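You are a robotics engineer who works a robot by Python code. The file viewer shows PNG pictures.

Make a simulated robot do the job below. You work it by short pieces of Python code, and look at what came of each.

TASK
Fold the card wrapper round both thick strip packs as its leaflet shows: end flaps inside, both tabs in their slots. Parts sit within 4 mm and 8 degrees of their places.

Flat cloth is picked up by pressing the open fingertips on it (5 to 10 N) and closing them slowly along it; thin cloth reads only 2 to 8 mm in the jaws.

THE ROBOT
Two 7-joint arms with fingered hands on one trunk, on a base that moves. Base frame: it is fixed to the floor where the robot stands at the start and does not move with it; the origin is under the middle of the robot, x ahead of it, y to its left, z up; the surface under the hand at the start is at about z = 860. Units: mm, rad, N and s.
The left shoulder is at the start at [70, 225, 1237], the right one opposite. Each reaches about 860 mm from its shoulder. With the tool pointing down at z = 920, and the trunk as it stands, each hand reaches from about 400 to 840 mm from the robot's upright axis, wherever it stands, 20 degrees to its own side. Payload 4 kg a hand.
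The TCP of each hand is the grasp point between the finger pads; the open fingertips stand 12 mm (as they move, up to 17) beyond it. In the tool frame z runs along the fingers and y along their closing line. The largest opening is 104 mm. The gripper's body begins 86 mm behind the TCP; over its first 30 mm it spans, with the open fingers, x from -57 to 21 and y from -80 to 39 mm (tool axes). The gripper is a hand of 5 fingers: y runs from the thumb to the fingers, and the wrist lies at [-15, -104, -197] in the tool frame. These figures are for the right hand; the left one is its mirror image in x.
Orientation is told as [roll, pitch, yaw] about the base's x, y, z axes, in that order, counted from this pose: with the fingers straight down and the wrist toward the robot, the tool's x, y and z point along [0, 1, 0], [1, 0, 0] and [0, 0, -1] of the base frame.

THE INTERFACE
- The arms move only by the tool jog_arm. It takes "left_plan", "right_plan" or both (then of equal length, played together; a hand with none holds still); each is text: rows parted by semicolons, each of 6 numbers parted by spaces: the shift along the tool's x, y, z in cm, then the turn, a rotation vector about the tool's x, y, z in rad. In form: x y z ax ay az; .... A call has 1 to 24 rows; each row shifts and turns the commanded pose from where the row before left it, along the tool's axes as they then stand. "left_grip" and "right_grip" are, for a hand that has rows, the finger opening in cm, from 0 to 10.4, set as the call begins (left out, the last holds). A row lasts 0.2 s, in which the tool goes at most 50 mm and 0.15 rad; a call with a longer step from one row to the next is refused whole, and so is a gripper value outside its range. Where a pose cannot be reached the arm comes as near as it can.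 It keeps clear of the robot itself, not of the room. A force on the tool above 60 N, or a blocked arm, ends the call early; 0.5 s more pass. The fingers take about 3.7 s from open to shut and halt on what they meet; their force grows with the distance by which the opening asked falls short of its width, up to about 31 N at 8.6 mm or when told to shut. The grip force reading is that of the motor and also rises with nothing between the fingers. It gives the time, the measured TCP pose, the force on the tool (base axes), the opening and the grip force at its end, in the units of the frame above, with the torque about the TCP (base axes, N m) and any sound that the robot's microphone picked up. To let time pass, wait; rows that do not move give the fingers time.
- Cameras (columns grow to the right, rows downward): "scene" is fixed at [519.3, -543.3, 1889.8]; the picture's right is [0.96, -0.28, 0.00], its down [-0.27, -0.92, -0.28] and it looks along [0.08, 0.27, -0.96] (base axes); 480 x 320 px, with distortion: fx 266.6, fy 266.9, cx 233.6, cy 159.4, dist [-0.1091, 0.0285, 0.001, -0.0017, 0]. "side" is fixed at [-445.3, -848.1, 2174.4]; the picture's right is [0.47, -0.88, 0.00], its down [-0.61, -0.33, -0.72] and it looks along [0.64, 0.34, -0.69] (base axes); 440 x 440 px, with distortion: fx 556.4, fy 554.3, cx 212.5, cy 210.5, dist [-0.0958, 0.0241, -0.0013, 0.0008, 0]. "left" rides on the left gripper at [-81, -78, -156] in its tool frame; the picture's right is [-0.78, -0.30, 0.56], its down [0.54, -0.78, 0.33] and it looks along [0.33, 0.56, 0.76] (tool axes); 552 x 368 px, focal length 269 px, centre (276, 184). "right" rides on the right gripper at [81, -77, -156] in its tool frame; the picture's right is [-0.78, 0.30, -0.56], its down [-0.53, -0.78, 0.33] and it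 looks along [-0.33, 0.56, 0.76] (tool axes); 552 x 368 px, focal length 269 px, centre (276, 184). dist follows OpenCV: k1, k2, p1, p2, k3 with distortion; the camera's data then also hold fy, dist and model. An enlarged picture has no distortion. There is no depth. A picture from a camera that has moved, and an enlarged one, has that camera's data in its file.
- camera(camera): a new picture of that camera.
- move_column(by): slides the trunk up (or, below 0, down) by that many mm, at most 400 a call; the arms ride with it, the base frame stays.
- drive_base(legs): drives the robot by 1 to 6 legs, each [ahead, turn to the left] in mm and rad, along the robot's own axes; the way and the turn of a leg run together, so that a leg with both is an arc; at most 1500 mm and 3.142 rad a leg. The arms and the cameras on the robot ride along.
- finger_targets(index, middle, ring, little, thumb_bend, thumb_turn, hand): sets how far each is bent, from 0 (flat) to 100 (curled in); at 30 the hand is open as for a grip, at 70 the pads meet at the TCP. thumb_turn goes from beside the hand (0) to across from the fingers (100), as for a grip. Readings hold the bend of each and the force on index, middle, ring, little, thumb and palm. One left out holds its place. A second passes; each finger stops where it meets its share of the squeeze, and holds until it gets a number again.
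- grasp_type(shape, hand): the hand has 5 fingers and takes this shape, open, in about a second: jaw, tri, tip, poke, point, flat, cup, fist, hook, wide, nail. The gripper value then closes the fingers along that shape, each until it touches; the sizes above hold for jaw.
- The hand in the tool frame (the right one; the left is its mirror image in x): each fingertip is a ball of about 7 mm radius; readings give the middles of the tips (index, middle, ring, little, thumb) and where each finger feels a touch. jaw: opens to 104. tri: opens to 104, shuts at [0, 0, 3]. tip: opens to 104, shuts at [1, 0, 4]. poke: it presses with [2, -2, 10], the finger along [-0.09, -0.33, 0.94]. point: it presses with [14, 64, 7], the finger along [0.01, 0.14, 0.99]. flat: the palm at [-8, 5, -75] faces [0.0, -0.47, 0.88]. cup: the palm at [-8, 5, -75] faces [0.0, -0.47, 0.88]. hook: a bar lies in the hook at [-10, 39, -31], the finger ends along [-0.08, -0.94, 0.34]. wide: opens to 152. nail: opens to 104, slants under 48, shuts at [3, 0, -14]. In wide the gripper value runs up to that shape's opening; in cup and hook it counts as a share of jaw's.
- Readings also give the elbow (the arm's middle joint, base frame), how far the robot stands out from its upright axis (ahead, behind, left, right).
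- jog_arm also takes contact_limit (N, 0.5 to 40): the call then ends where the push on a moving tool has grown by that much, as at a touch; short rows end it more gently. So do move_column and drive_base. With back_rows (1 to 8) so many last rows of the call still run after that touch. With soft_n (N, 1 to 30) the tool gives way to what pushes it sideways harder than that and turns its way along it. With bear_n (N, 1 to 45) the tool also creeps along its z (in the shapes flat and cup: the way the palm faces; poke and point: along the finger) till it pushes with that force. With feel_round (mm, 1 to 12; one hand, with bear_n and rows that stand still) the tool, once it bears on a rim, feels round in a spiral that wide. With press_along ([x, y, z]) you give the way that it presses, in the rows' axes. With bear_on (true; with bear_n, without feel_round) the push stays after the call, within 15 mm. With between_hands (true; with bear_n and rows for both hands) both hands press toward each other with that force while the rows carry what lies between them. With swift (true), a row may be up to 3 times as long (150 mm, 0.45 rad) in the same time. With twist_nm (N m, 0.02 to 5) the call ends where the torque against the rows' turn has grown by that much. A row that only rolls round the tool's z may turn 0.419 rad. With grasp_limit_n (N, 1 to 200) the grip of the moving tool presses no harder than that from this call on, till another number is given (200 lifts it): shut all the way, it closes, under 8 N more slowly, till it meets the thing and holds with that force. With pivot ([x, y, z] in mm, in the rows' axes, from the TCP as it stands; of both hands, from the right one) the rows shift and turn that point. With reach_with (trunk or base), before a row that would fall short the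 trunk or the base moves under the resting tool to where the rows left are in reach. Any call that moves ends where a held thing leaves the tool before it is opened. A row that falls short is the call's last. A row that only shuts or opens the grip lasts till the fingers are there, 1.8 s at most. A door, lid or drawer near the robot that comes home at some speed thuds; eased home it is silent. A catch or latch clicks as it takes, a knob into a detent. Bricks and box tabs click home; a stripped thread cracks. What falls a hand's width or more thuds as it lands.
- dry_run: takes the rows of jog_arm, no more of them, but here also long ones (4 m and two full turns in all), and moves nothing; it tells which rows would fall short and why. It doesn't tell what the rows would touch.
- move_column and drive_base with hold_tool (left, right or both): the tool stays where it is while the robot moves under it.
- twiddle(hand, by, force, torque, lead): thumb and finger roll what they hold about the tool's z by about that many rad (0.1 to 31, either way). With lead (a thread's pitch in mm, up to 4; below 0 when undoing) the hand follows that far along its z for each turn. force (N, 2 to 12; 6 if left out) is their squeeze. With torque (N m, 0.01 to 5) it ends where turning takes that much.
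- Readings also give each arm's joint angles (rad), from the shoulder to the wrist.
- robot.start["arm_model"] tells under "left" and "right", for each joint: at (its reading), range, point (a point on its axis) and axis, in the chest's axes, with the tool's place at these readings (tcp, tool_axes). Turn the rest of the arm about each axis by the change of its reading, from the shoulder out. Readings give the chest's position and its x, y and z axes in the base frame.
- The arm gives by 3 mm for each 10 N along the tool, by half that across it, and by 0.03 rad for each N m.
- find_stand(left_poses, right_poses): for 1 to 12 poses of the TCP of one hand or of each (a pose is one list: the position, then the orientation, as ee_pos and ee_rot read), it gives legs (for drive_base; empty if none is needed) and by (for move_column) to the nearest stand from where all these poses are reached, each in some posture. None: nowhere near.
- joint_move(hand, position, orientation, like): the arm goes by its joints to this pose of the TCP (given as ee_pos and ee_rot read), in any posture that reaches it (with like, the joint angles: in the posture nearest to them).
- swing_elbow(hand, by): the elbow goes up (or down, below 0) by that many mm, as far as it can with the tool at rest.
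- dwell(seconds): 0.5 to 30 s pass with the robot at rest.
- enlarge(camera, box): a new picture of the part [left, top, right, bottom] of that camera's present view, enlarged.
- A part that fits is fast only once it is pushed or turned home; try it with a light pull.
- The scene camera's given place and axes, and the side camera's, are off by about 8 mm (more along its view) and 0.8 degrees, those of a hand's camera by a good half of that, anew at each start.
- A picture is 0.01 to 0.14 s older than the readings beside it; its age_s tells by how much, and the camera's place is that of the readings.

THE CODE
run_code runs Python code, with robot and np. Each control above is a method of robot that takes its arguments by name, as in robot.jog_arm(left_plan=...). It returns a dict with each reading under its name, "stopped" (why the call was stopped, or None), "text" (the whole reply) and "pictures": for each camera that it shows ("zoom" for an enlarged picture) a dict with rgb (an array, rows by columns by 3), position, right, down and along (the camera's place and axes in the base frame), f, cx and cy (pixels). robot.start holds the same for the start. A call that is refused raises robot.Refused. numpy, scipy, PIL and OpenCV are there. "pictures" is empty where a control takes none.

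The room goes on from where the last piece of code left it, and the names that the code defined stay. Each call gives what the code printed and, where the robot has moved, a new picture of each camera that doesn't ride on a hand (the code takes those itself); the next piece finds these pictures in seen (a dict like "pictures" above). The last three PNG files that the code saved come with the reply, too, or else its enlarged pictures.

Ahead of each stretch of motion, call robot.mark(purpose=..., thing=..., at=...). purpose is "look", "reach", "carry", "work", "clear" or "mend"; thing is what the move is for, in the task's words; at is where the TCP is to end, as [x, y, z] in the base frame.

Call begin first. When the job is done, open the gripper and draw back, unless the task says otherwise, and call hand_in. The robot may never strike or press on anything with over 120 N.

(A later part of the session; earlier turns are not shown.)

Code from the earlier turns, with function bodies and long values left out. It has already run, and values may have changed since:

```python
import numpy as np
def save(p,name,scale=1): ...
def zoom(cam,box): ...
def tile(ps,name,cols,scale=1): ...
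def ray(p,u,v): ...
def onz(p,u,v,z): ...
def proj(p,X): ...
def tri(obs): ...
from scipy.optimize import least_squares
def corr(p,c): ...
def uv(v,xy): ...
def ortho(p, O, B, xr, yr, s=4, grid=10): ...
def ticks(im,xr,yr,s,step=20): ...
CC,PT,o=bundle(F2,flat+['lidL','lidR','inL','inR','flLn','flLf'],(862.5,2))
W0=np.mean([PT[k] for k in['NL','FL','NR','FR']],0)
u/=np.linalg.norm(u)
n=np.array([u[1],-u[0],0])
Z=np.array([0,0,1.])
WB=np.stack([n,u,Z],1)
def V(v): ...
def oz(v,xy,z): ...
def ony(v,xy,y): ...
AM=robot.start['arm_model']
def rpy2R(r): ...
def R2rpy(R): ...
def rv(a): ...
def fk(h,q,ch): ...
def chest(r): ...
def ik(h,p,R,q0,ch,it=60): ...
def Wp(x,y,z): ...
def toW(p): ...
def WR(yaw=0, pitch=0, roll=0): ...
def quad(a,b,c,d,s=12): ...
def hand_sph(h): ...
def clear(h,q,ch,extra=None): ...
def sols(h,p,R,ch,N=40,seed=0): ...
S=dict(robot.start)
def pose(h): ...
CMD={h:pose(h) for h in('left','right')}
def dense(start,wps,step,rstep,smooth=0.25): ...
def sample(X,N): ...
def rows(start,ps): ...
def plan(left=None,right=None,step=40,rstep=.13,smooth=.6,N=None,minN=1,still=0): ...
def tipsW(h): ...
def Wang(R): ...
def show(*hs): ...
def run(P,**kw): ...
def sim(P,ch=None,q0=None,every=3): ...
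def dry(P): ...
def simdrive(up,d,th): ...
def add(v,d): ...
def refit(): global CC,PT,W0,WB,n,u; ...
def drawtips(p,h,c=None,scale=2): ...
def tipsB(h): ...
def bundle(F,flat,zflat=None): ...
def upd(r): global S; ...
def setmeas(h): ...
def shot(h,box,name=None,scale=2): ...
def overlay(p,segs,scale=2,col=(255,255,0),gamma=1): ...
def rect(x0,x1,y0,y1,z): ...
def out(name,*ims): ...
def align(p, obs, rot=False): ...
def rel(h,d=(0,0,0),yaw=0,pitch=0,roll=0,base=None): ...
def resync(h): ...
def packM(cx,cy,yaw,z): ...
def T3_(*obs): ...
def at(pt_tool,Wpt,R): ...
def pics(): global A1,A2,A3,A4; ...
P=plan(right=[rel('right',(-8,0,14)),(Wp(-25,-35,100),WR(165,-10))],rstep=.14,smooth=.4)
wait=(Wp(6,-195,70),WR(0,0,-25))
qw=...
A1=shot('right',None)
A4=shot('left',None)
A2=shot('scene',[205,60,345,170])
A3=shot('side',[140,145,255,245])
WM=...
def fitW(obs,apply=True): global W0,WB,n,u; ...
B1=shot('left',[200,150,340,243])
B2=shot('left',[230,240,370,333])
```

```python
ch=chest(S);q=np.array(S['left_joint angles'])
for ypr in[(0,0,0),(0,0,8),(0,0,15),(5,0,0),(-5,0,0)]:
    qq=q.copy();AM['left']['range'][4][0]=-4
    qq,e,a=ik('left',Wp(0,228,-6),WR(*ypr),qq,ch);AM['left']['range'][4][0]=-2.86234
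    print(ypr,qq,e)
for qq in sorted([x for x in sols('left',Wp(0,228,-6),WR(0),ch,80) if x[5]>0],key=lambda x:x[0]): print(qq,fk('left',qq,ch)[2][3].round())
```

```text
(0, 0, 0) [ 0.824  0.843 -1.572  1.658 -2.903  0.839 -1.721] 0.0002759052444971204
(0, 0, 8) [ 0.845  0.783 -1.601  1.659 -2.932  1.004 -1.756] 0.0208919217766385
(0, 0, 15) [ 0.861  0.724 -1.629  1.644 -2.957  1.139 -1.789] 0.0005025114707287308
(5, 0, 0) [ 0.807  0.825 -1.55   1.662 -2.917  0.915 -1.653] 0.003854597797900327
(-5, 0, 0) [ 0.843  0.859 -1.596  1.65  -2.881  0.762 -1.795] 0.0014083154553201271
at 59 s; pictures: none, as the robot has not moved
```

```python
def manifold(h,p,R,q,ch,dirn,N=12,ds=.25):
    out=[]
    prev=None
    for i in range(N):
        q,e,a=ik(h,p,R,q,ch);out.append(q.copy())
        pp,RR,P,A=fk(h,q,ch);J=np.vstack([np.cross(A,pp-P).T/300,A.T]);nv=np.linalg.svd(J)[2][-1]
        if prev is None: nv*=np.sign(nv[0])*dirn
        elif nv@prev<0: nv=-nv
        prev=nv;q=q+nv*ds
    return out
AM['left']['range'][4][0]=-5
for ps in[(Wp(0,228,-6),WR(0)),(Wp(0,205,55),WR(0,0,40)),(Wp(0,150,80),WR(0,0,65))]:
    print()
    for qq in manifold('left',*ps,q,ch,-1,6,.4)[::-1]+manifold('left',*ps,q,ch,1,7,.4)[1:]: print(qq,fk('left',qq,ch)[2][3].round())
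AM['left']['range'][4][0]=-2.86234
```

```text
[ 0.059  0.323 -0.263  1.658 -3.019  1.013 -2.796] [ 418.  282. 1052.]
[ 0.139  0.508 -0.49   1.658 -2.973  0.982 -2.548] [ 447.  330. 1077.]
[ 0.265  0.658 -0.739  1.658 -2.938  0.946 -2.316] [ 479.  364. 1109.]
[ 0.43   0.763 -1.007  1.658 -2.916  0.909 -2.104] [ 512.  384. 1142.]
[ 0.621  0.823 -1.288  1.658 -2.905  0.873 -1.909] [ 543.  392. 1174.]
[ 0.824  0.843 -1.572  1.658 -2.903  0.839 -1.721] [ 572.  391. 1206.]
[ 1.025  0.823 -1.855  1.658 -2.909  0.805 -1.529] [ 600.  383. 1236.]
[ 1.211  0.765 -2.128  1.658 -2.926  0.771 -1.32 ] [ 627.  365. 1267.]
[ 1.37   0.667 -2.384  1.658 -2.956  0.738 -1.086] [ 652.  338. 1297.]
[ 1.457  0.578 -2.546  1.658 -2.986  0.718 -0.907] [ 668.  313. 1316.]
[ 1.457  0.578 -2.546  1.658 -2.986  0.718 -0.907] [ 668.  313. 1316.]
[ 1.457  0.578 -2.546  1.658 -2.986  0.718 -0.907] [ 668.  313. 1316.]

[ 0.178  0.11  -0.537  1.639 -3.822  1.44  -2.836] [ 443.  203. 1044.]
[ 0.297  0.266 -0.754  1.639 -3.652  1.556 -2.664] [ 483.  244. 1061.]
[ 0.444  0.384 -0.984  1.639 -3.477  1.636 -2.487] [ 525.  273. 1088.]
[ 0.613  0.462 -1.225  1.639 -3.3    1.68  -2.309] [ 564.  289. 1120.]
[ 0.795  0.498 -1.474  1.639 -3.126  1.693 -2.133] [ 600.  293. 1157.]
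[ 0.981  0.493 -1.726  1.639 -2.954  1.675 -1.96 ] [ 632.  286. 1196.]
[ 1.162  0.447 -1.975  1.639 -2.783  1.627 -1.788] [ 659.  269. 1236.]
[ 1.328  0.358 -2.217  1.639 -2.615  1.547 -1.618] [ 680.  240. 1278.]
[ 1.471  0.227 -2.447  1.639 -2.453  1.432 -1.454] [ 692.  198. 1317.]
[ 1.525  0.156 -2.546  1.639 -2.382  1.37  -1.382] [ 694.  176. 1333.]
[ 1.525  0.156 -2.546  1.639 -2.382  1.37  -1.382] [ 694.  176. 1333.]
[ 1.525  0.156 -2.546  1.639 -2.382  1.37  -1.382] [ 694.  176. 1333.]

[ 0.314 -0.059 -0.773  1.302 -4.191  1.646 -2.84 ] [ 473.  138. 1057.]
[ 0.438  0.043 -0.995  1.302 -3.961  1.783 -2.737] [ 513.  162. 1070.]
[ 0.576  0.112 -1.217  1.301 -3.723  1.888 -2.608] [ 551.  177. 1092.]
[ 0.719  0.147 -1.438  1.301 -3.476  1.957 -2.46 ] [ 585.  182. 1119.]
[ 0.862  0.15  -1.656  1.301 -3.224  1.987 -2.3  ] [ 615.  178. 1149.]
[ 1.003  0.123 -1.871  1.301 -2.968  1.981 -2.135] [ 640.  166. 1183.]
[ 1.137  0.066 -2.084  1.301 -2.714  1.936 -1.976] [ 657.  146. 1217.]
[ 1.26  -0.023 -2.296  1.301 -2.466  1.851 -1.832] [ 667.  117. 1252.]
[ 1.368 -0.141 -2.508  1.301 -2.226  1.73  -1.71 ] [ 666.   81. 1284.]
[ 1.385 -0.164 -2.546  1.301 -2.184  1.705 -1.692] [ 665.   74. 1289.]
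[ 1.385 -0.164 -2.546  1.301 -2.184  1.705 -1.692] [ 665.   74. 1289.]
[ 1.385 -0.164 -2.546  1.301 -2.184  1.705 -1.692] [ 665.   74. 1289.]
at 59 s; pictures: none, as the robot has not moved
```

```python
ch2=(ch[0]-Z*50,ch[1])
P=plan(left=[(Wp(0,228,-6),WR(0)),(Wp(0,220,30),WR(0,0,20)),(Wp(0,205,55),WR(0,0,40)),(Wp(0,150,80),WR(0,0,65)),(Wp(0,125,76),WR(0,0,65)),(Wp(0,200,70),WR(0,0,10)),(Wp(0,150,80),WR(0)),(Wp(0,100,30),WR(0))],
 right=[(Wp(0,-228,-6),WR(0,0,-25)),(Wp(0,-205,55),WR(0,0,-55)),(Wp(0,-150,80),WR(0,0,-68)),(Wp(0,-125,76),WR(0,0,-68)),(Wp(0,-200,70),WR(0,0,-20)),(Wp(0,-150,80),WR(0)),(Wp(0,-100,30),WR(0))])
sim(P,ch2,every=2)
```

```text
left 0 [  0. 226.   5.] [ 0.94  0.87 -1.58  1.83 -2.81  1.07 -1.8 ] 0.0 [ 584.  397. 1180.] {'TY': (277, 34), 'SP': (358, 34), 'AP': (49, 27), 'post': (211, 34)}
left 2 [  0. 219.  29.] [ 1.    0.75 -1.62  1.85 -2.84  1.39 -1.88] 0.0 [ 610.  363. 1178.] {'TY': (255, 34), 'SP': (316, 34), 'AP': (78, 29), 'post': (173, 34)}
left 4 [ -0. 209.  48.] [ 1.09  0.59 -1.73  1.8  -2.84  1.66 -1.92] 0.0 [ 640.  315. 1181.] {'TY': (216, 24), 'SP': (277, 34), 'AP': (104, 29), 'post': (136, 34)}
left 6 [ -0. 186.  63.] [ 1.13  0.4  -1.81  1.68 -2.84  1.88 -1.99] 0.0 [ 658.  253. 1177.] {'TY': (182, 24), 'SP': (235, 34), 'AP': (145, 29), 'post': (98, 34)}
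left 8 [ -0. 153.  76.] [ 1.22  0.16 -2.01  1.5  -2.69  1.99 -1.98] 2.4 [ 673.  173. 1195.] {'TY': (166, 24), 'SP': (194, 34), 'AP': (174, 11), 'post': (71, 34)}
left 10 [ -0. 135.  75.] [ 1.27  0.12 -2.04  1.5  -2.61  1.95 -1.91] 0.0 [ 676.  161. 1208.] {'TY': (159, 24), 'SP': (178, 34), 'AP': (181, 11), 'post': (63, 34)}
left 12 [ -0. 154.  74.] [ 1.29  0.32 -1.96  1.69 -2.62  1.81 -1.81] 0.0 [ 680.  224. 1220.] {'TY': (167, 24), 'SP': (210, 34), 'AP': (170, 29), 'post': (87, 34)}
left 14 [  0. 173.  72.] [ 1.3   0.52 -1.91  1.84 -2.65  1.61 -1.75] 0.0 [ 668.  290. 1230.] {'TY': (198, 24), 'SP': (254, 34), 'AP': (131, 29), 'post': (131, 34)}
left 16 [ -0. 191.  71.] [ 1.29  0.73 -1.85  1.94 -2.66  1.36 -1.7 ] 0.0 [ 642.  352. 1238.] {'TY': (228, 34), 'SP': (305, 34), 'AP': (94, 29), 'post': (184, 34)}
left 18 [  0. 157.  73.] [ 1.25  0.77 -1.79  1.96 -2.65  1.19 -1.63] 0.0 [ 633.  364. 1232.] {'TY': (223, 34), 'SP': (309, 34), 'AP': (111, 27), 'post': (200, 34)}
left 20 [  0. 100.  30.] [ 1.16  0.6  -1.8   1.83 -2.73  1.18 -1.53] 0.0 [ 646.  317. 1198.] {'TY': (210, 34), 'SP': (255, 34), 'AP': (161, 18), 'post': (143, 34)}
right 0 [  -1. -209.   37.] [ 1.29  0.61 -1.98  1.82  0.43 -1.42  1.43] 0.0 [ 528. -469. 1229.] {'TY': (84, 7), 'SP': (38, 27), 'AP': (371, 34), 'post': (80, 34)}
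right 2 [  -0. -223.    6.] [ 1.24  0.56 -2.02  1.72  0.38 -1.43  1.43] 0.0 [ 534. -455. 1212.] {'TY': (74, 7), 'SP': (39, 26), 'AP': (373, 34), 'post': (60, 34)}
right 4 [   0. -213.   32.] [ 1.26  0.41 -2.06  1.67  0.43 -1.67  1.35] 0.0 [ 562. -416. 1213.] {'TY': (77, 7), 'SP': (61, 32), 'AP': (344, 34), 'post': (65, 24)}
right 6 [   0. -191.   60.] [ 1.27  0.24 -2.09  1.57  0.48 -1.87  1.24] 0.0 [ 586. -364. 1210.] {'TY': (78, 7), 'SP': (86, 32), 'AP': (312, 34), 'post': (70, 25)}
right 8 [   0. -140.   76.] [ 1.26  0.03 -2.12  1.39  0.53 -1.99  1.16] 0.1 [ 600. -298. 1203.] {'TY': (73, 7), 'SP': (131, 11), 'AP': (261, 34), 'post': (93, 25)}
right 10 [   0. -144.   74.] [ 1.28  0.14 -2.04  1.53  0.53 -1.91  1.24] 0.0 [ 596. -335. 1213.] {'TY': (80, 7), 'SP': (125, 14), 'AP': (268, 34), 'post': (94, 25)}
right 12 [   0. -166.   73.] [ 1.31  0.34 -1.98  1.72  0.51 -1.76  1.33] 0.0 [ 577. -396. 1227.] {'TY': (87, 7), 'SP': (100, 29), 'AP': (302, 34), 'post': (97, 25)}
right 14 [   0. -187.   71.] [ 1.32  0.55 -1.93  1.85  0.49 -1.55  1.39] 0.0 [ 543. -455. 1237.] {'TY': (90, 7), 'SP': (60, 27), 'AP': (346, 34), 'post': (107, 34)}
right 16 [   0. -185.   73.] [ 1.31  0.7  -1.86  1.92  0.49 -1.33  1.43] 0.0 [ 511. -491. 1241.] {'TY': (89, 8), 'SP': (37, 27), 'AP': (376, 34), 'post': (124, 32)}
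right 18 [   0. -149.   73.] [ 1.27  0.73 -1.8   1.93  0.5  -1.17  1.51] 0.0 [ 502. -497. 1233.] {'TY': (82, 8), 'SP': (51, 27), 'AP': (376, 34), 'post': (111, 32)}
right 20 [  -0. -100.   30.] [ 1.17  0.58 -1.81  1.81  0.42 -1.16  1.6 ] 0.0 [ 525. -460. 1200.] {'TY': (63, 8), 'SP': (98, 26), 'AP': (330, 34), 'post': (89, 25)}
at 59 s; pictures: none, as the robot has not moved
```

```python
upd(robot.move_column(by=-55,hold_tool='both'));show()
setmeas('left');setmeas('right')
run(plan(left=[(Wp(0,228,-3.5),WR(0))],step=2.5),left_grip=5.1,contact_limit=5);show('left');print(S['left_fingertips'])
run(plan(left=[CMD['left']],still=4),bear_n=4);show('left');print(S['left_fingertips'])
B1=shot('left',[200,150,340,243]);B2=shot('left',[230,240,370,333])
out('a.png',overlay(B1,[],gamma=.7),overlay(B2,[],gamma=.7))
C1=shot('scene',[230,55,275,85]);out('b.png',overlay(C1,[],2))
```

```text
t 60.3 stopped: None | chest [260.9, -21.2, 1310.4] []
left W [  0.2 226.6   2.1] ypr [-0.3  0.7 -0.2] cmd-meas [ 0.5  0.5 -0.9] F_W [ 0.2 -0.5  0.4] T_W [ 0.01 -0.03 -0.04] open 55.7 gf 0.0 ff [0.0, 0.0, 0.1, 0.0, 0.1, 0.1]
   elbow [575.2, 411.9, 1180.8] q [0.922, 0.927, -1.555, 1.831, -2.77, 0.942, -1.794] {'TY': (287, 34), 'SP': (377, 34), 'AP': (38, 27), 'post': (230, 34)}
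   tipsW [[34.8, 226.6, 9.5], [-1.9, 235.9, 48.5], [-6.5, 251.9, 58.3], [-6.7, 263.6, 64.0], [-34.6, 226.7, 10.7]]
right W [  -1.1 -195.    70.3] ypr [ -0.3   0.3 -25. ] cmd-meas [ 0.2  0.5 -0.3] F_W [-0.3 -0.2  0.6] T_W [ 0.02  0.   -0.02] open 70.2 gf 0.0 ff [0.0, 0.0, 0.0, 0.1, 0.0, 0.1]
   elbow [536.2, -466.2, 1240.9] q [1.351, 0.602, -1.939, 1.887, 0.508, -1.491, 1.41] {'TY': (91, 7), 'SP': (48, 27), 'AP': (359, 34), 'post': (108, 34)}
   tipsW [[41.7, -191.2, 63.7], [40.7, -206.9, 71.3], [40.6, -220.5, 81.6], [43.5, -228.4, 100.1], [-44.4, -196.6, 67.9]]
extra {'left_touch': [[4.1, 27.5, -2.9], None, None, None, [2.0, -27.6, -2.2]], 'stopped in row 3 (left hand)': "the force on the tool changed by as much as was asked; the commanded pose now lies on the row's line, as far along as the tool got"}
STOP stopped in row 3 (left hand): the force on the tool changed by as much as was asked; the commanded pose now lies on the row's line, as far along as the tool got
t 61.7 stopped: stopped in row 3 (left hand): the force on the tool changed by as much as was asked; the commanded pose now lies on the row's line, as far along as the tool got | chest [260.8, -21.3, 1310.3] []
left W [ -1.1 226.5  -0.9] ypr [-0.3 -0.   0.2] cmd-meas [0. 0. 0.] F_W [-0.8 -0.9 -0.2] T_W [ 0.02 -0.01 -0.08] open 54.1 gf 13.3 ff [8.3, 0.0, 0.1, 0.0, 8.9, 0.0]
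   elbow [570.0, 408.2, 1181.1] q [0.913, 0.925, -1.555, 1.831, -2.793, 0.946, -1.785] {'TY': (287, 34), 'SP': (376, 34), 'AP': (38, 27), 'post': (228, 34)}
   tipsW [[29.0, 226.6, 8.1], [-5.1, 235.9, 54.8], [-7.7, 250.6, 62.4], [-8.2, 261.9, 68.9], [-33.4, 226.9, 9.0]]
[[0.3, 30.1, -9.0], [9.6, -4.0, -55.7], [24.3, -6.7, -63.2], [35.6, -7.2, -69.7], [0.3, -32.3, -9.9]]
extra {'left_mean force': [-1.12, 0.55, 2.98], 'left_touch': [[4.0, 26.6, -4.4], None, None, None, [2.1, -27.5, -1.8]], 'right_mean force': [0.21, 0.07, 0.11]}
t 63.1 stopped: None | chest [260.5, -21.3, 1310.3] []
left W [ -0.8 226.3  -0.7] ypr [-0.3  0.1  0.2] cmd-meas [0. 0. 0.] F_W [-0.9  0.2  3.3] T_W [0.03 0.06 0.05] open 53.0 gf 8.0 ff [4.7, 0.0, 0.1, 0.0, 7.7, 0.0]
   elbow [570.0, 408.2, 1181.1] q [0.913, 0.923, -1.555, 1.827, -2.793, 0.944, -1.784] {'TY': (287, 34), 'SP': (376, 34), 'AP': (38, 27), 'post': (228, 34)}
   tipsW [[29.2, 225.9, 9.1], [-4.0, 235.7, 58.1], [-3.9, 251.5, 64.4], [-5.8, 263.0, 70.4], [-33.4, 226.6, 10.3]]
[[-0.3, 30.0, -9.9], [9.5, -3.3, -58.8], [25.3, -3.3, -65.0], [36.9, -5.3, -71.0], [0.1, -32.6, -10.9]]
at 63 s; pictures: scene, side, a.png, b.png
```

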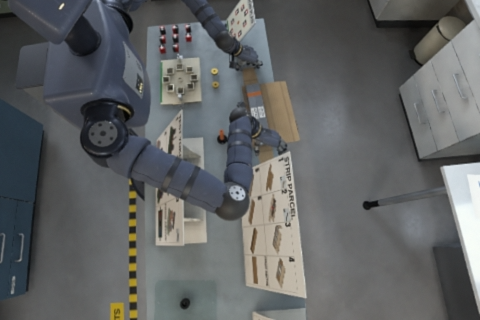

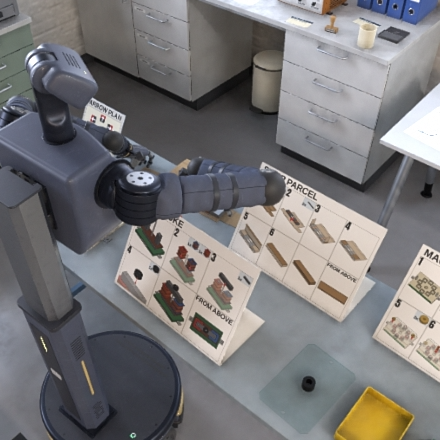

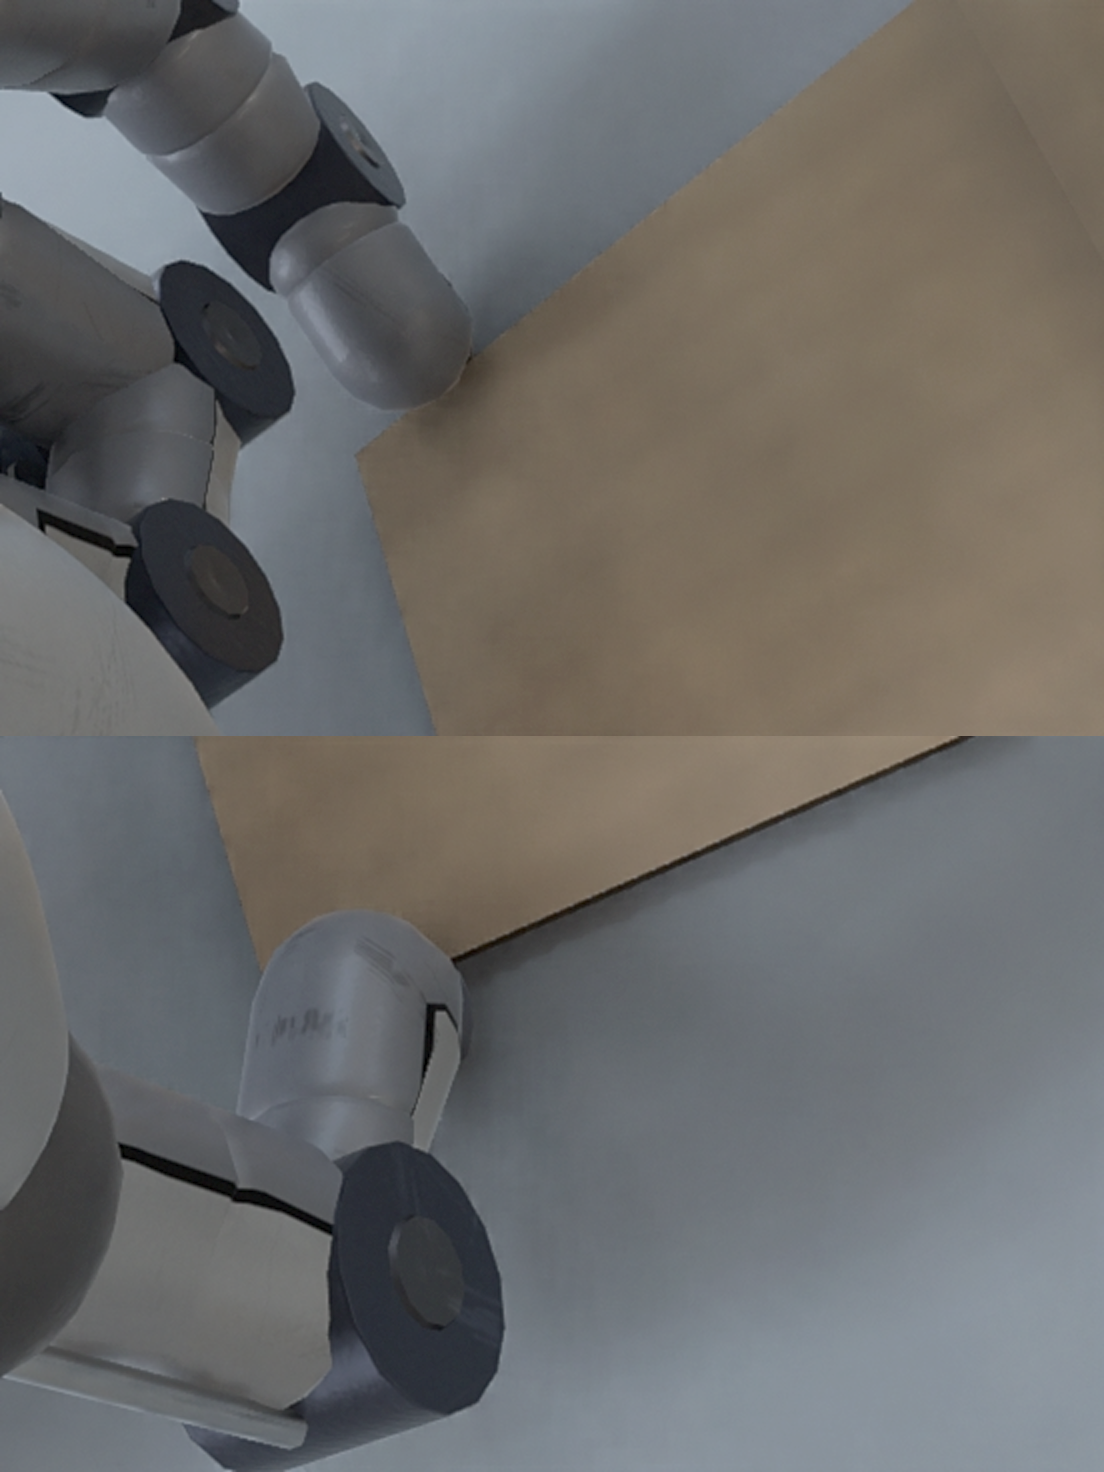

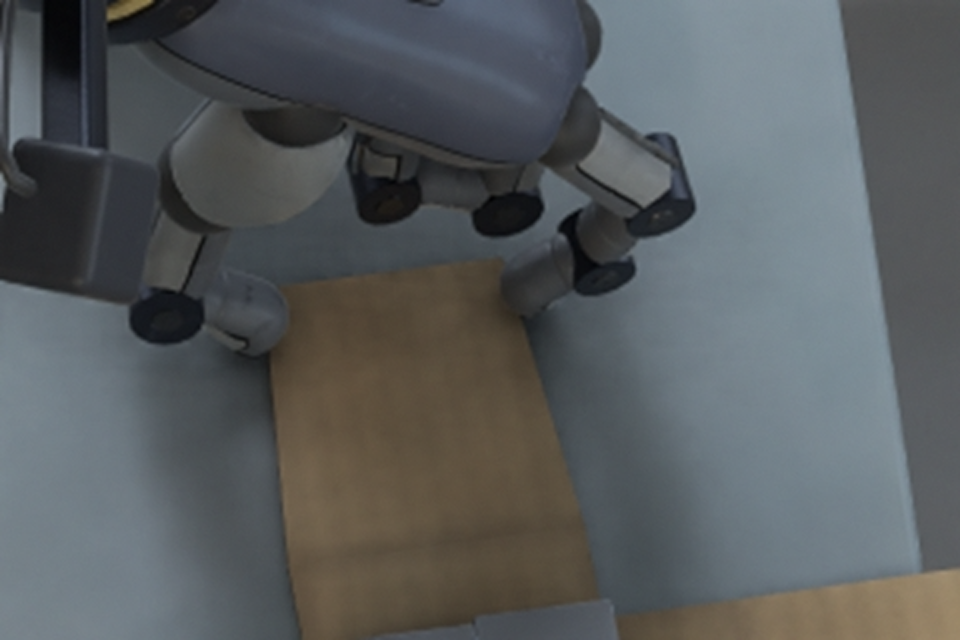

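```python
run(plan(left=[CMD['left']],still=2),left_grip=0,grasp_limit_n=12,bear_n=3);show('left');print(S['left_fingertips'])
pin=np.array([3,0,-2.5]);p0=toW(CMD['left'][0]+CMD['left'][1]@pin);print(p0)
RL=p0[1]-147-.3;zL=p0[2];xL=p0[0]
def arcL(a,roll,r=None):
    r=r or RL;return at(pin,(xL,147+r*np.cos(np.radians(a)),zL+r*np.sin(np.radians(a))),WR(0,0,roll))
robot.mark(purpose='work',thing='left end flap',at=arcL(100,55)[0].tolist())
run({'left':[arcL(a,a*.8) for a in(3,8,14,21,28,35)]});show('left');print(S['left_fingertips'])
B1=shot('left',[200,120,552,355]);C1=shot('scene',[215,45,290,95]);out('a.png',overlay(B1,[],gamma=.7),overlay(C1,[],2.3))
```

```text
extra {'left_mean force': [-0.59, 0.09, 2.07], 'left_touch': [[3.8, 27.0, -3.8], None, None, None, [1.0, -27.6, -2.3]], 'right_mean force': [0.0, -0.34, -0.08]}
t 63.9 stopped: None | chest [260.5, -21.3, 1310.3] []
left W [ -0.9 226.4  -1.1] ypr [-0.3  0.1  0.2] cmd-meas [0. 0. 0.] F_W [-0.6 -0.5  3.6] T_W [0.04 0.08 0.02] open 52.6 gf 12.4 ff [7.7, 0.1, 0.0, 0.0, 9.9, 0.0]
   elbow [570.0, 408.2, 1181.1] q [0.911, 0.922, -1.557, 1.826, -2.794, 0.944, -1.784] {'TY': (287, 34), 'SP': (376, 34), 'AP': (38, 27), 'post': (227, 34)}
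   tipsW [[28.7, 225.5, 9.5], [-4.1, 235.8, 57.7], [-4.0, 251.5, 64.0], [-5.9, 263.1, 70.0], [-33.5, 226.6, 9.9]]
[[-0.8, 29.6, -10.7], [9.5, -3.3, -58.8], [25.3, -3.3, -65.0], [36.9, -5.3, -71.0], [0.1, -32.6, -10.9]]
[ -0.912 229.412   1.404]
extra {'stopped in row 6 (left hand)': 'the held thing left the tool; the commanded pose is now the measured one'}
STOP stopped in row 6 (left hand): the held thing left the tool; the commanded pose is now the measured one
t 65.8 stopped: stopped in row 6 (left hand): the held thing left the tool; the commanded pose is now the measured one | chest [260.5, -19.9, 1311.2] []
left W [  0.9 214.3  41.9] ypr [ 0.4  0.3 27.7] cmd-meas [0. 0. 0.] F_W [0.2 0.2 0. ] T_W [-0.03  0.02 -0.01] open 33.1 gf 0.2 ff [0.0, 0.0, 0.0, 0.0, 0.0, 0.0]
   elbow [629.3, 337.3, 1177.7] q [1.066, 0.67, -1.674, 1.847, -2.829, 1.564, -1.902] {'TY': (233, 24), 'SP': (294, 34), 'AP': (90, 29), 'post': (155, 34)}
   tipsW [[19.9, 206.4, 52.4], [-4.2, 198.8, 91.2], [-5.7, 208.8, 106.3], [-7.2, 215.9, 115.7], [-24.2, 205.1, 54.5]]
[[-2.2, 18.9, -13.1], [9.3, -5.3, -50.8], [25.2, -6.7, -59.5], [35.9, -8.1, -64.5], [-2.1, -25.2, -15.3]]
at 67 s; pictures: scene, side, a.png
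```

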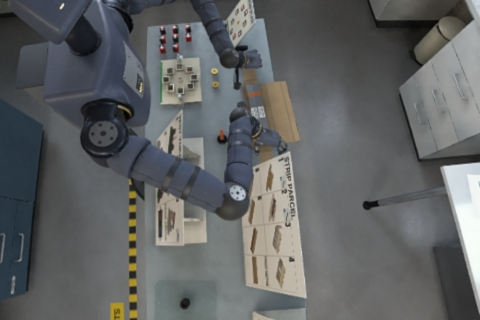

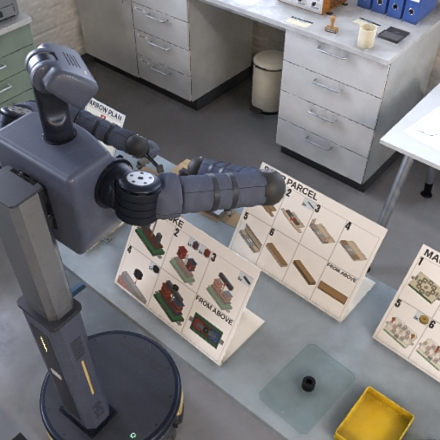

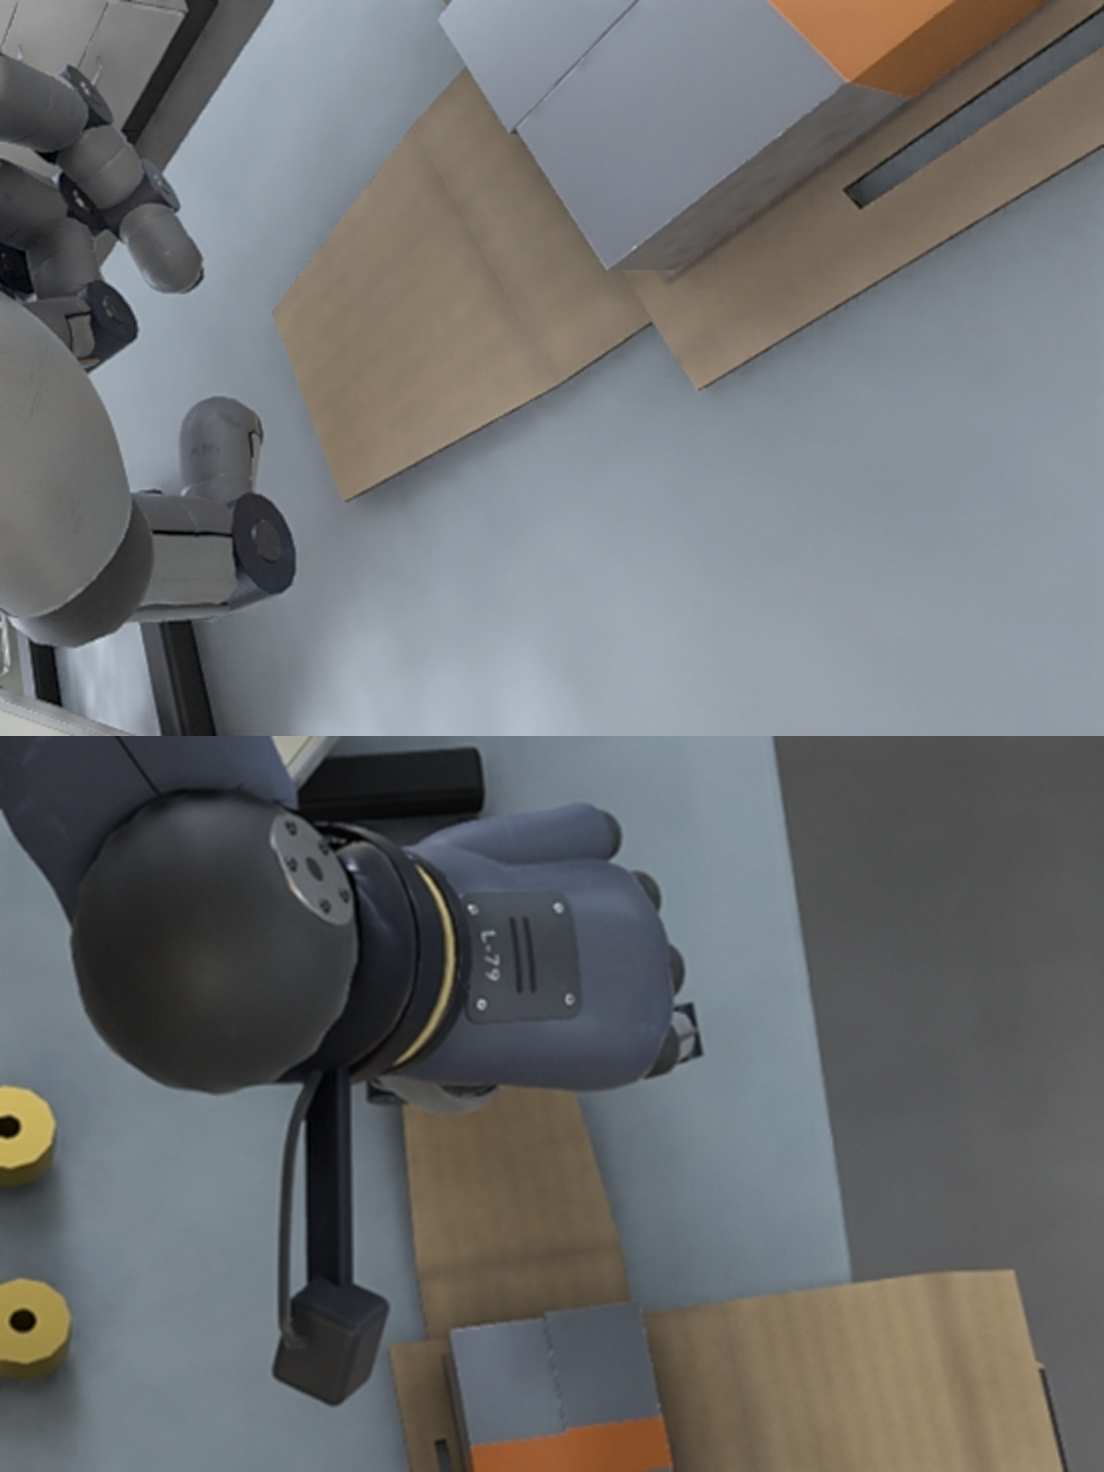

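```python
def onx(p,xy,x,s=2,oy=0):
    o,d=ray(p,xy[0]/s,(xy[1]-oy)/s);o=toW(o);d=d@WB;return o+d*(x-o[0])/d[0]
B1c=align(B1,[(np.array((699,390))/2,WM['A']),(np.array((651,322))/2,WM['rootL']),(np.array((852,198))/2,WM['sL1'])])
print(onx(B1c,(345,501),-27),onx(B1c,(273,314),27),onx(B1c,(557,383),-33.5))
def flapM(a1,a2,sg=1,z0=0):
    a1,a2=np.radians([a1,a1+a2]);p0=np.array([147,z0]);p1=p0+23*np.array([np.cos(a1),np.sin(a1)]);p2=p1+70*np.array([np.cos(a2),np.sin(a2)])
    c=[(-33.5,*p0),(-33.5,*p1),(-27,*p2),(27,*p2),(33,*p1),(33,*p0)];c=[(x,sg*y,z) for x,y,z in c]
    return list(zip(c[:-1],c[1:]))+[(c[1],c[4])]
B2=shot('left',[270,170,420,300])
D=shot('side',[125,140,185,200])
out('a.png',overlay(B1c,flapM(0,0),gamma=.7),overlay(B2,[],gamma=.7));out('b.png',overlay(D,flapM(0,0)))
```

```text
align [ 0.463 -0.274 -1.319  0.     0.    -0.   ] 1.8
[-27.    240.274   2.867] [ 27.    240.731   3.062] [-33.5   168.796   2.622]
at 67 s; pictures: a.png, b.png
```

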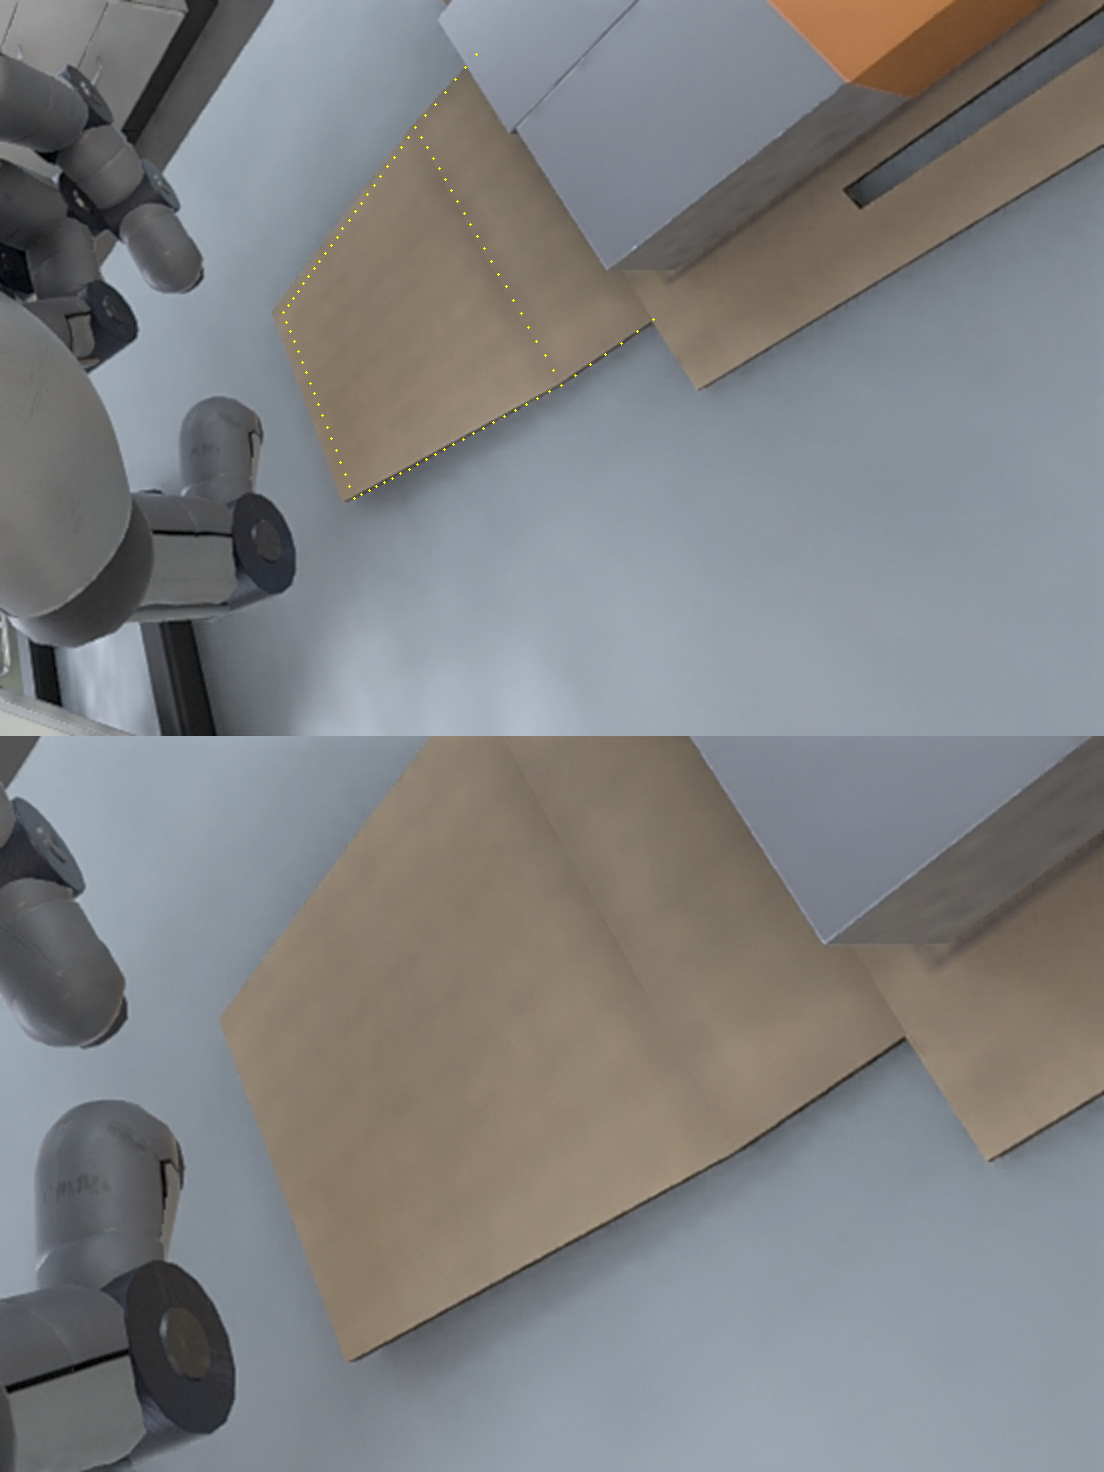

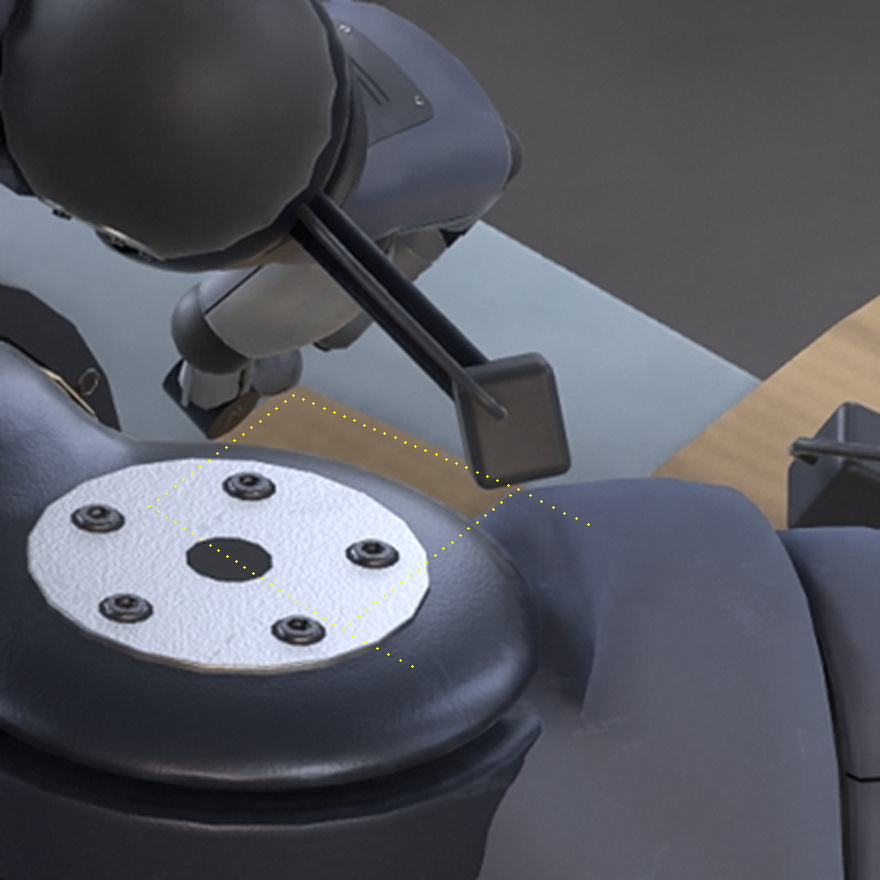

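```python
robot.mark(purpose='mend',thing='left end flap',at=Wp(0,229,-2).tolist())
run(plan(left=[(Wp(0,229,12),WR(0))],rstep=.055),left_grip=6.1)
run(plan(left=[(Wp(0,229,-4),WR(0))],step=2.5),contact_limit=4);show('left');print(S['left_fingertips'])
B1=shot('left',[200,150,340,243]);B2=shot('left',[230,240,370,333])
out('a.png',overlay(B1,[],gamma=.7),overlay(B2,[],gamma=.7))
C1=shot('scene',[230,55,275,85]);out('b.png',overlay(C1,[],2))
```

```text
extra {'left_touch': [None, None, None, None, [4.4, -37.8, 4.9]], 'stopped in row 6 (left hand)': "the force on the tool changed by as much as was asked; the commanded pose now lies on the row's line, as far along as the tool got"}
STOP stopped in row 6 (left hand): the force on the tool changed by as much as was asked; the commanded pose now lies on the row's line, as far along as the tool got
t 70.9 stopped: stopped in row 6 (left hand): the force on the tool changed by as much as was asked; the commanded pose now lies on the row's line, as far along as the tool got | chest [260.1, -21.4, 1312.2] []
left W [  0.3 227.2   5. ] ypr [0.  0.1 0.1] cmd-meas [0. 0. 0.] F_W [ 1.  -1.3  2.2] T_W [ 0.01  0.07 -0.02] open 61.2 gf 0.0 ff [0.1, 0.1, 0.0, 0.0, 1.9, 0.0]
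   elbow [575.5, 412.0, 1185.3] q [0.939, 0.93, -1.574, 1.841, -2.782, 0.951, -1.775] {'TY': (285, 34), 'SP': (377, 34), 'AP': (37, 27), 'post': (230, 34)}
   tipsW [[37.2, 227.2, 9.3], [-3.9, 236.1, 51.7], [-6.1, 252.3, 61.2], [-8.3, 263.6, 67.0], [-39.3, 227.1, 10.0]]
[[0.0, 36.9, -4.4], [9.0, -4.3, -46.7], [25.2, -6.5, -56.1], [36.5, -8.7, -61.9], [-0.1, -39.6, -4.9]]
at 71 s; pictures: scene, side, a.png, b.png
```

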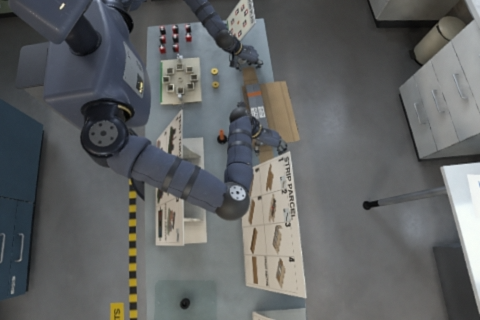

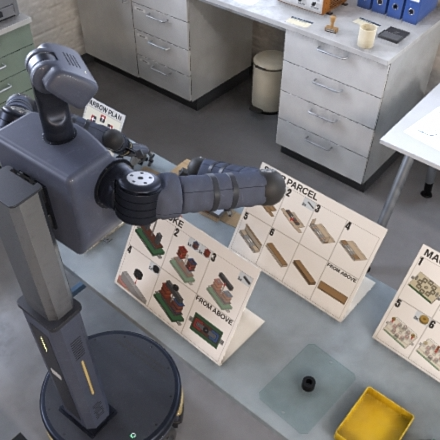

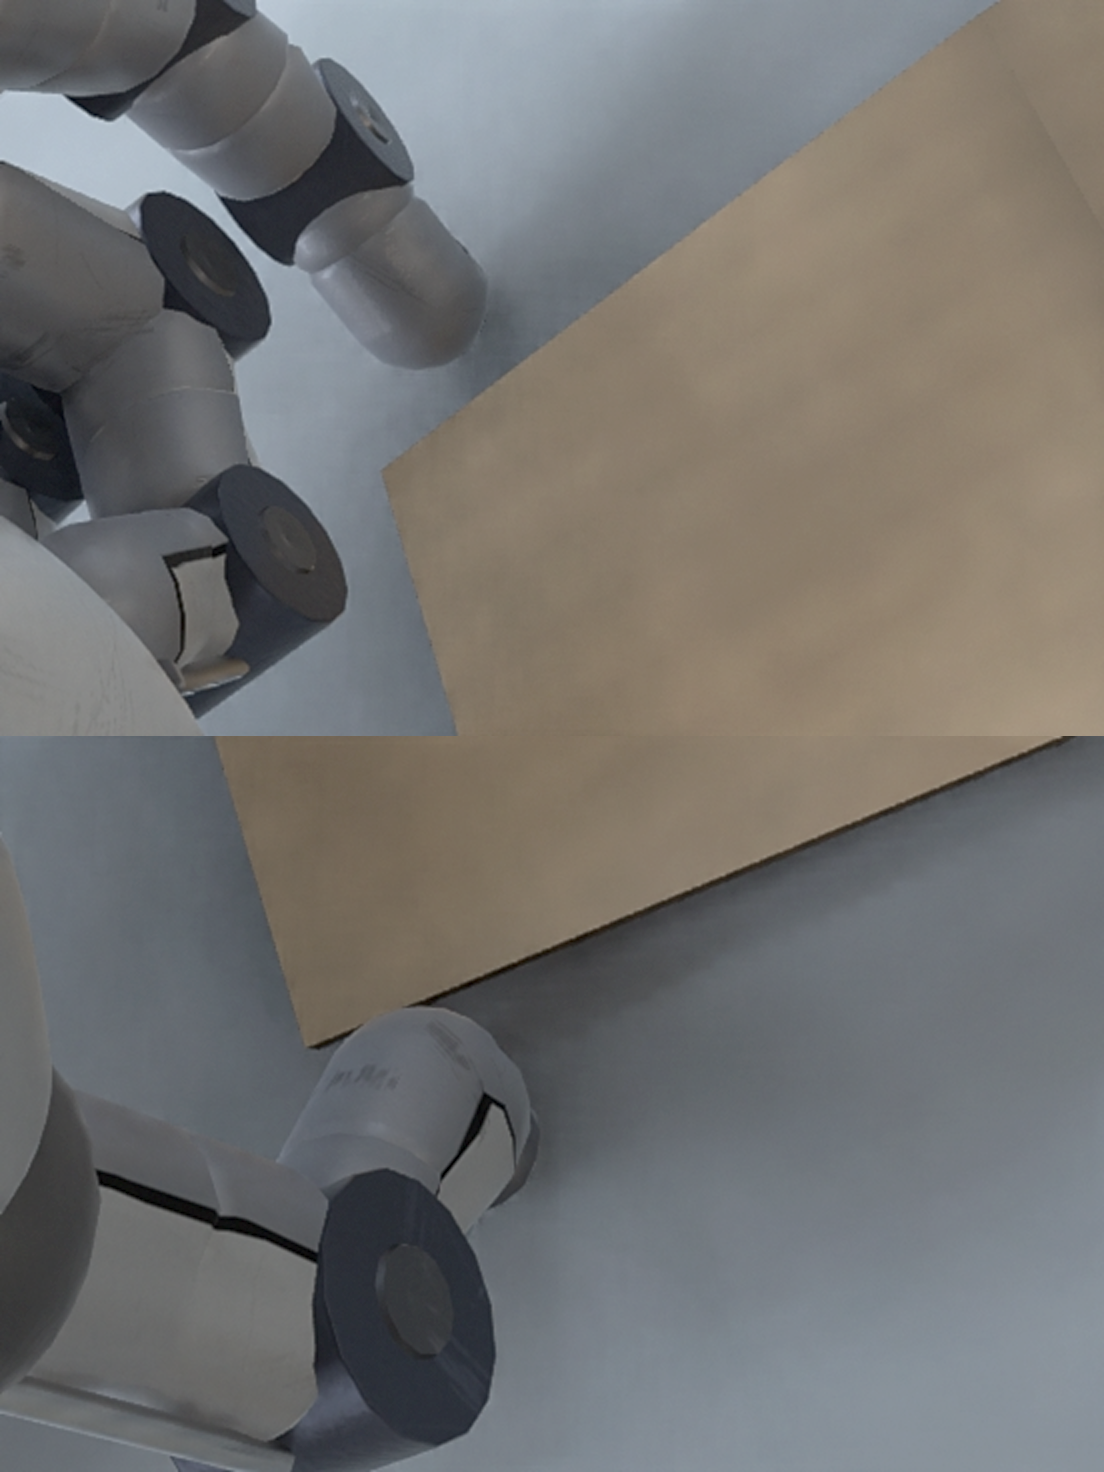

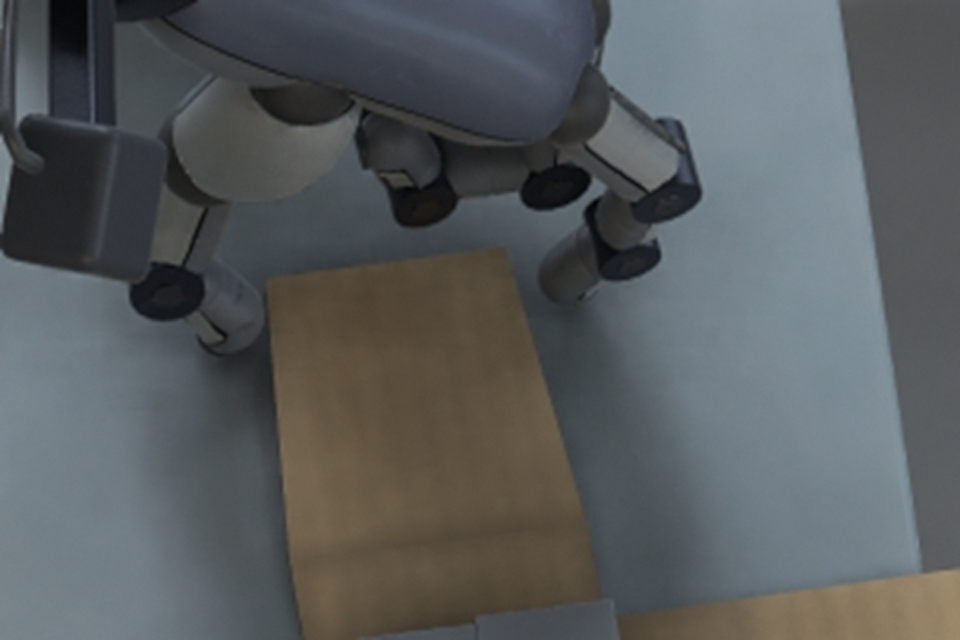

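```python
run(plan(left=[rel('left',(0.5,1,-6.5),pitch=.3)],N=3),left_grip=5.75);show('left');print(S['left_fingertips'])
run(plan(left=[rel('left',(0,0,-2))],N=1,still=3),left_grip=0,grasp_limit_n=20);show('left');print(S['left_fingertips'])
B1=shot('left',[200,150,340,243]);B2=shot('left',[230,240,370,333])
out('a.png',overlay(B1,[],gamma=.7),overlay(B2,[],gamma=.7))
C1=shot('scene',[230,55,275,85]);out('b.png',overlay(C1,[],2))
```

```text
extra {'left_touch': [[0.4, 26.6, 1.3], None, None, None, [1.8, -29.5, 1.8]]}
t 72.0 stopped: None | chest [260.2, -22.3, 1310.9] []
left W [  0.2 228.8   1.8] ypr [-0.   0.2 -0.1] cmd-meas [ 0.5 -0.6 -3.3] F_W [-1.4 -0.4  8.8] T_W [0.01 0.03 0.05] open 58.0 gf 6.2 ff [5.6, 0.1, 0.0, 0.0, 8.6, 0.0]
   elbow [576.9, 410.1, 1184.1] q [0.937, 0.927, -1.574, 1.827, -2.775, 0.939, -1.78] {'TY': (288, 34), 'SP': (377, 34), 'AP': (37, 27), 'post': (231, 34)}
   tipsW [[28.3, 227.9, 7.5], [-2.7, 238.2, 56.2], [-6.4, 253.9, 63.3], [-6.3, 264.8, 69.4], [-31.6, 228.6, 8.3]]
[[-0.9, 28.0, -5.8], [9.3, -3.2, -54.4], [25.0, -6.9, -61.5], [35.9, -6.8, -67.6], [-0.2, -31.9, -6.4]]
extra {'left_mean force': [-2.67, 0.91, 9.14], 'left_touch': [[1.8, 26.0, -2.4], None, None, None, [1.8, -29.0, -0.3]], 'right_mean force': [-0.26, 0.27, -0.36]}
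t 73.0 stopped: None | chest [260.5, -22.2, 1310.9] []
left W [ -1.4 228.1  -0.3] ypr [-0.1  0.4  0. ] cmd-meas [ 2.1  0.1 -3.2] F_W [-1.7  0.8  8.7] T_W [0.03 0.09 0.04] open 55.3 gf 19.7 ff [14.8, 0.0, 0.0, 0.0, 19.0, 0.0]
   elbow [580.6, 410.3, 1184.6] q [0.935, 0.925, -1.576, 1.822, -2.775, 0.935, -1.782] {'TY': (289, 34), 'SP': (377, 34), 'AP': (37, 27), 'post': (230, 34)}
   tipsW [[27.1, 226.9, 7.6], [-3.9, 237.1, 57.7], [-5.6, 253.1, 65.3], [-7.1, 265.0, 69.7], [-33.4, 227.3, 9.3]]
[[-1.1, 28.4, -8.1], [9.0, -2.9, -58.0], [25.0, -4.7, -65.6], [36.9, -6.3, -70.0], [-0.8, -32.1, -9.4]]
at 73 s; pictures: scene, side, a.png, b.png
```

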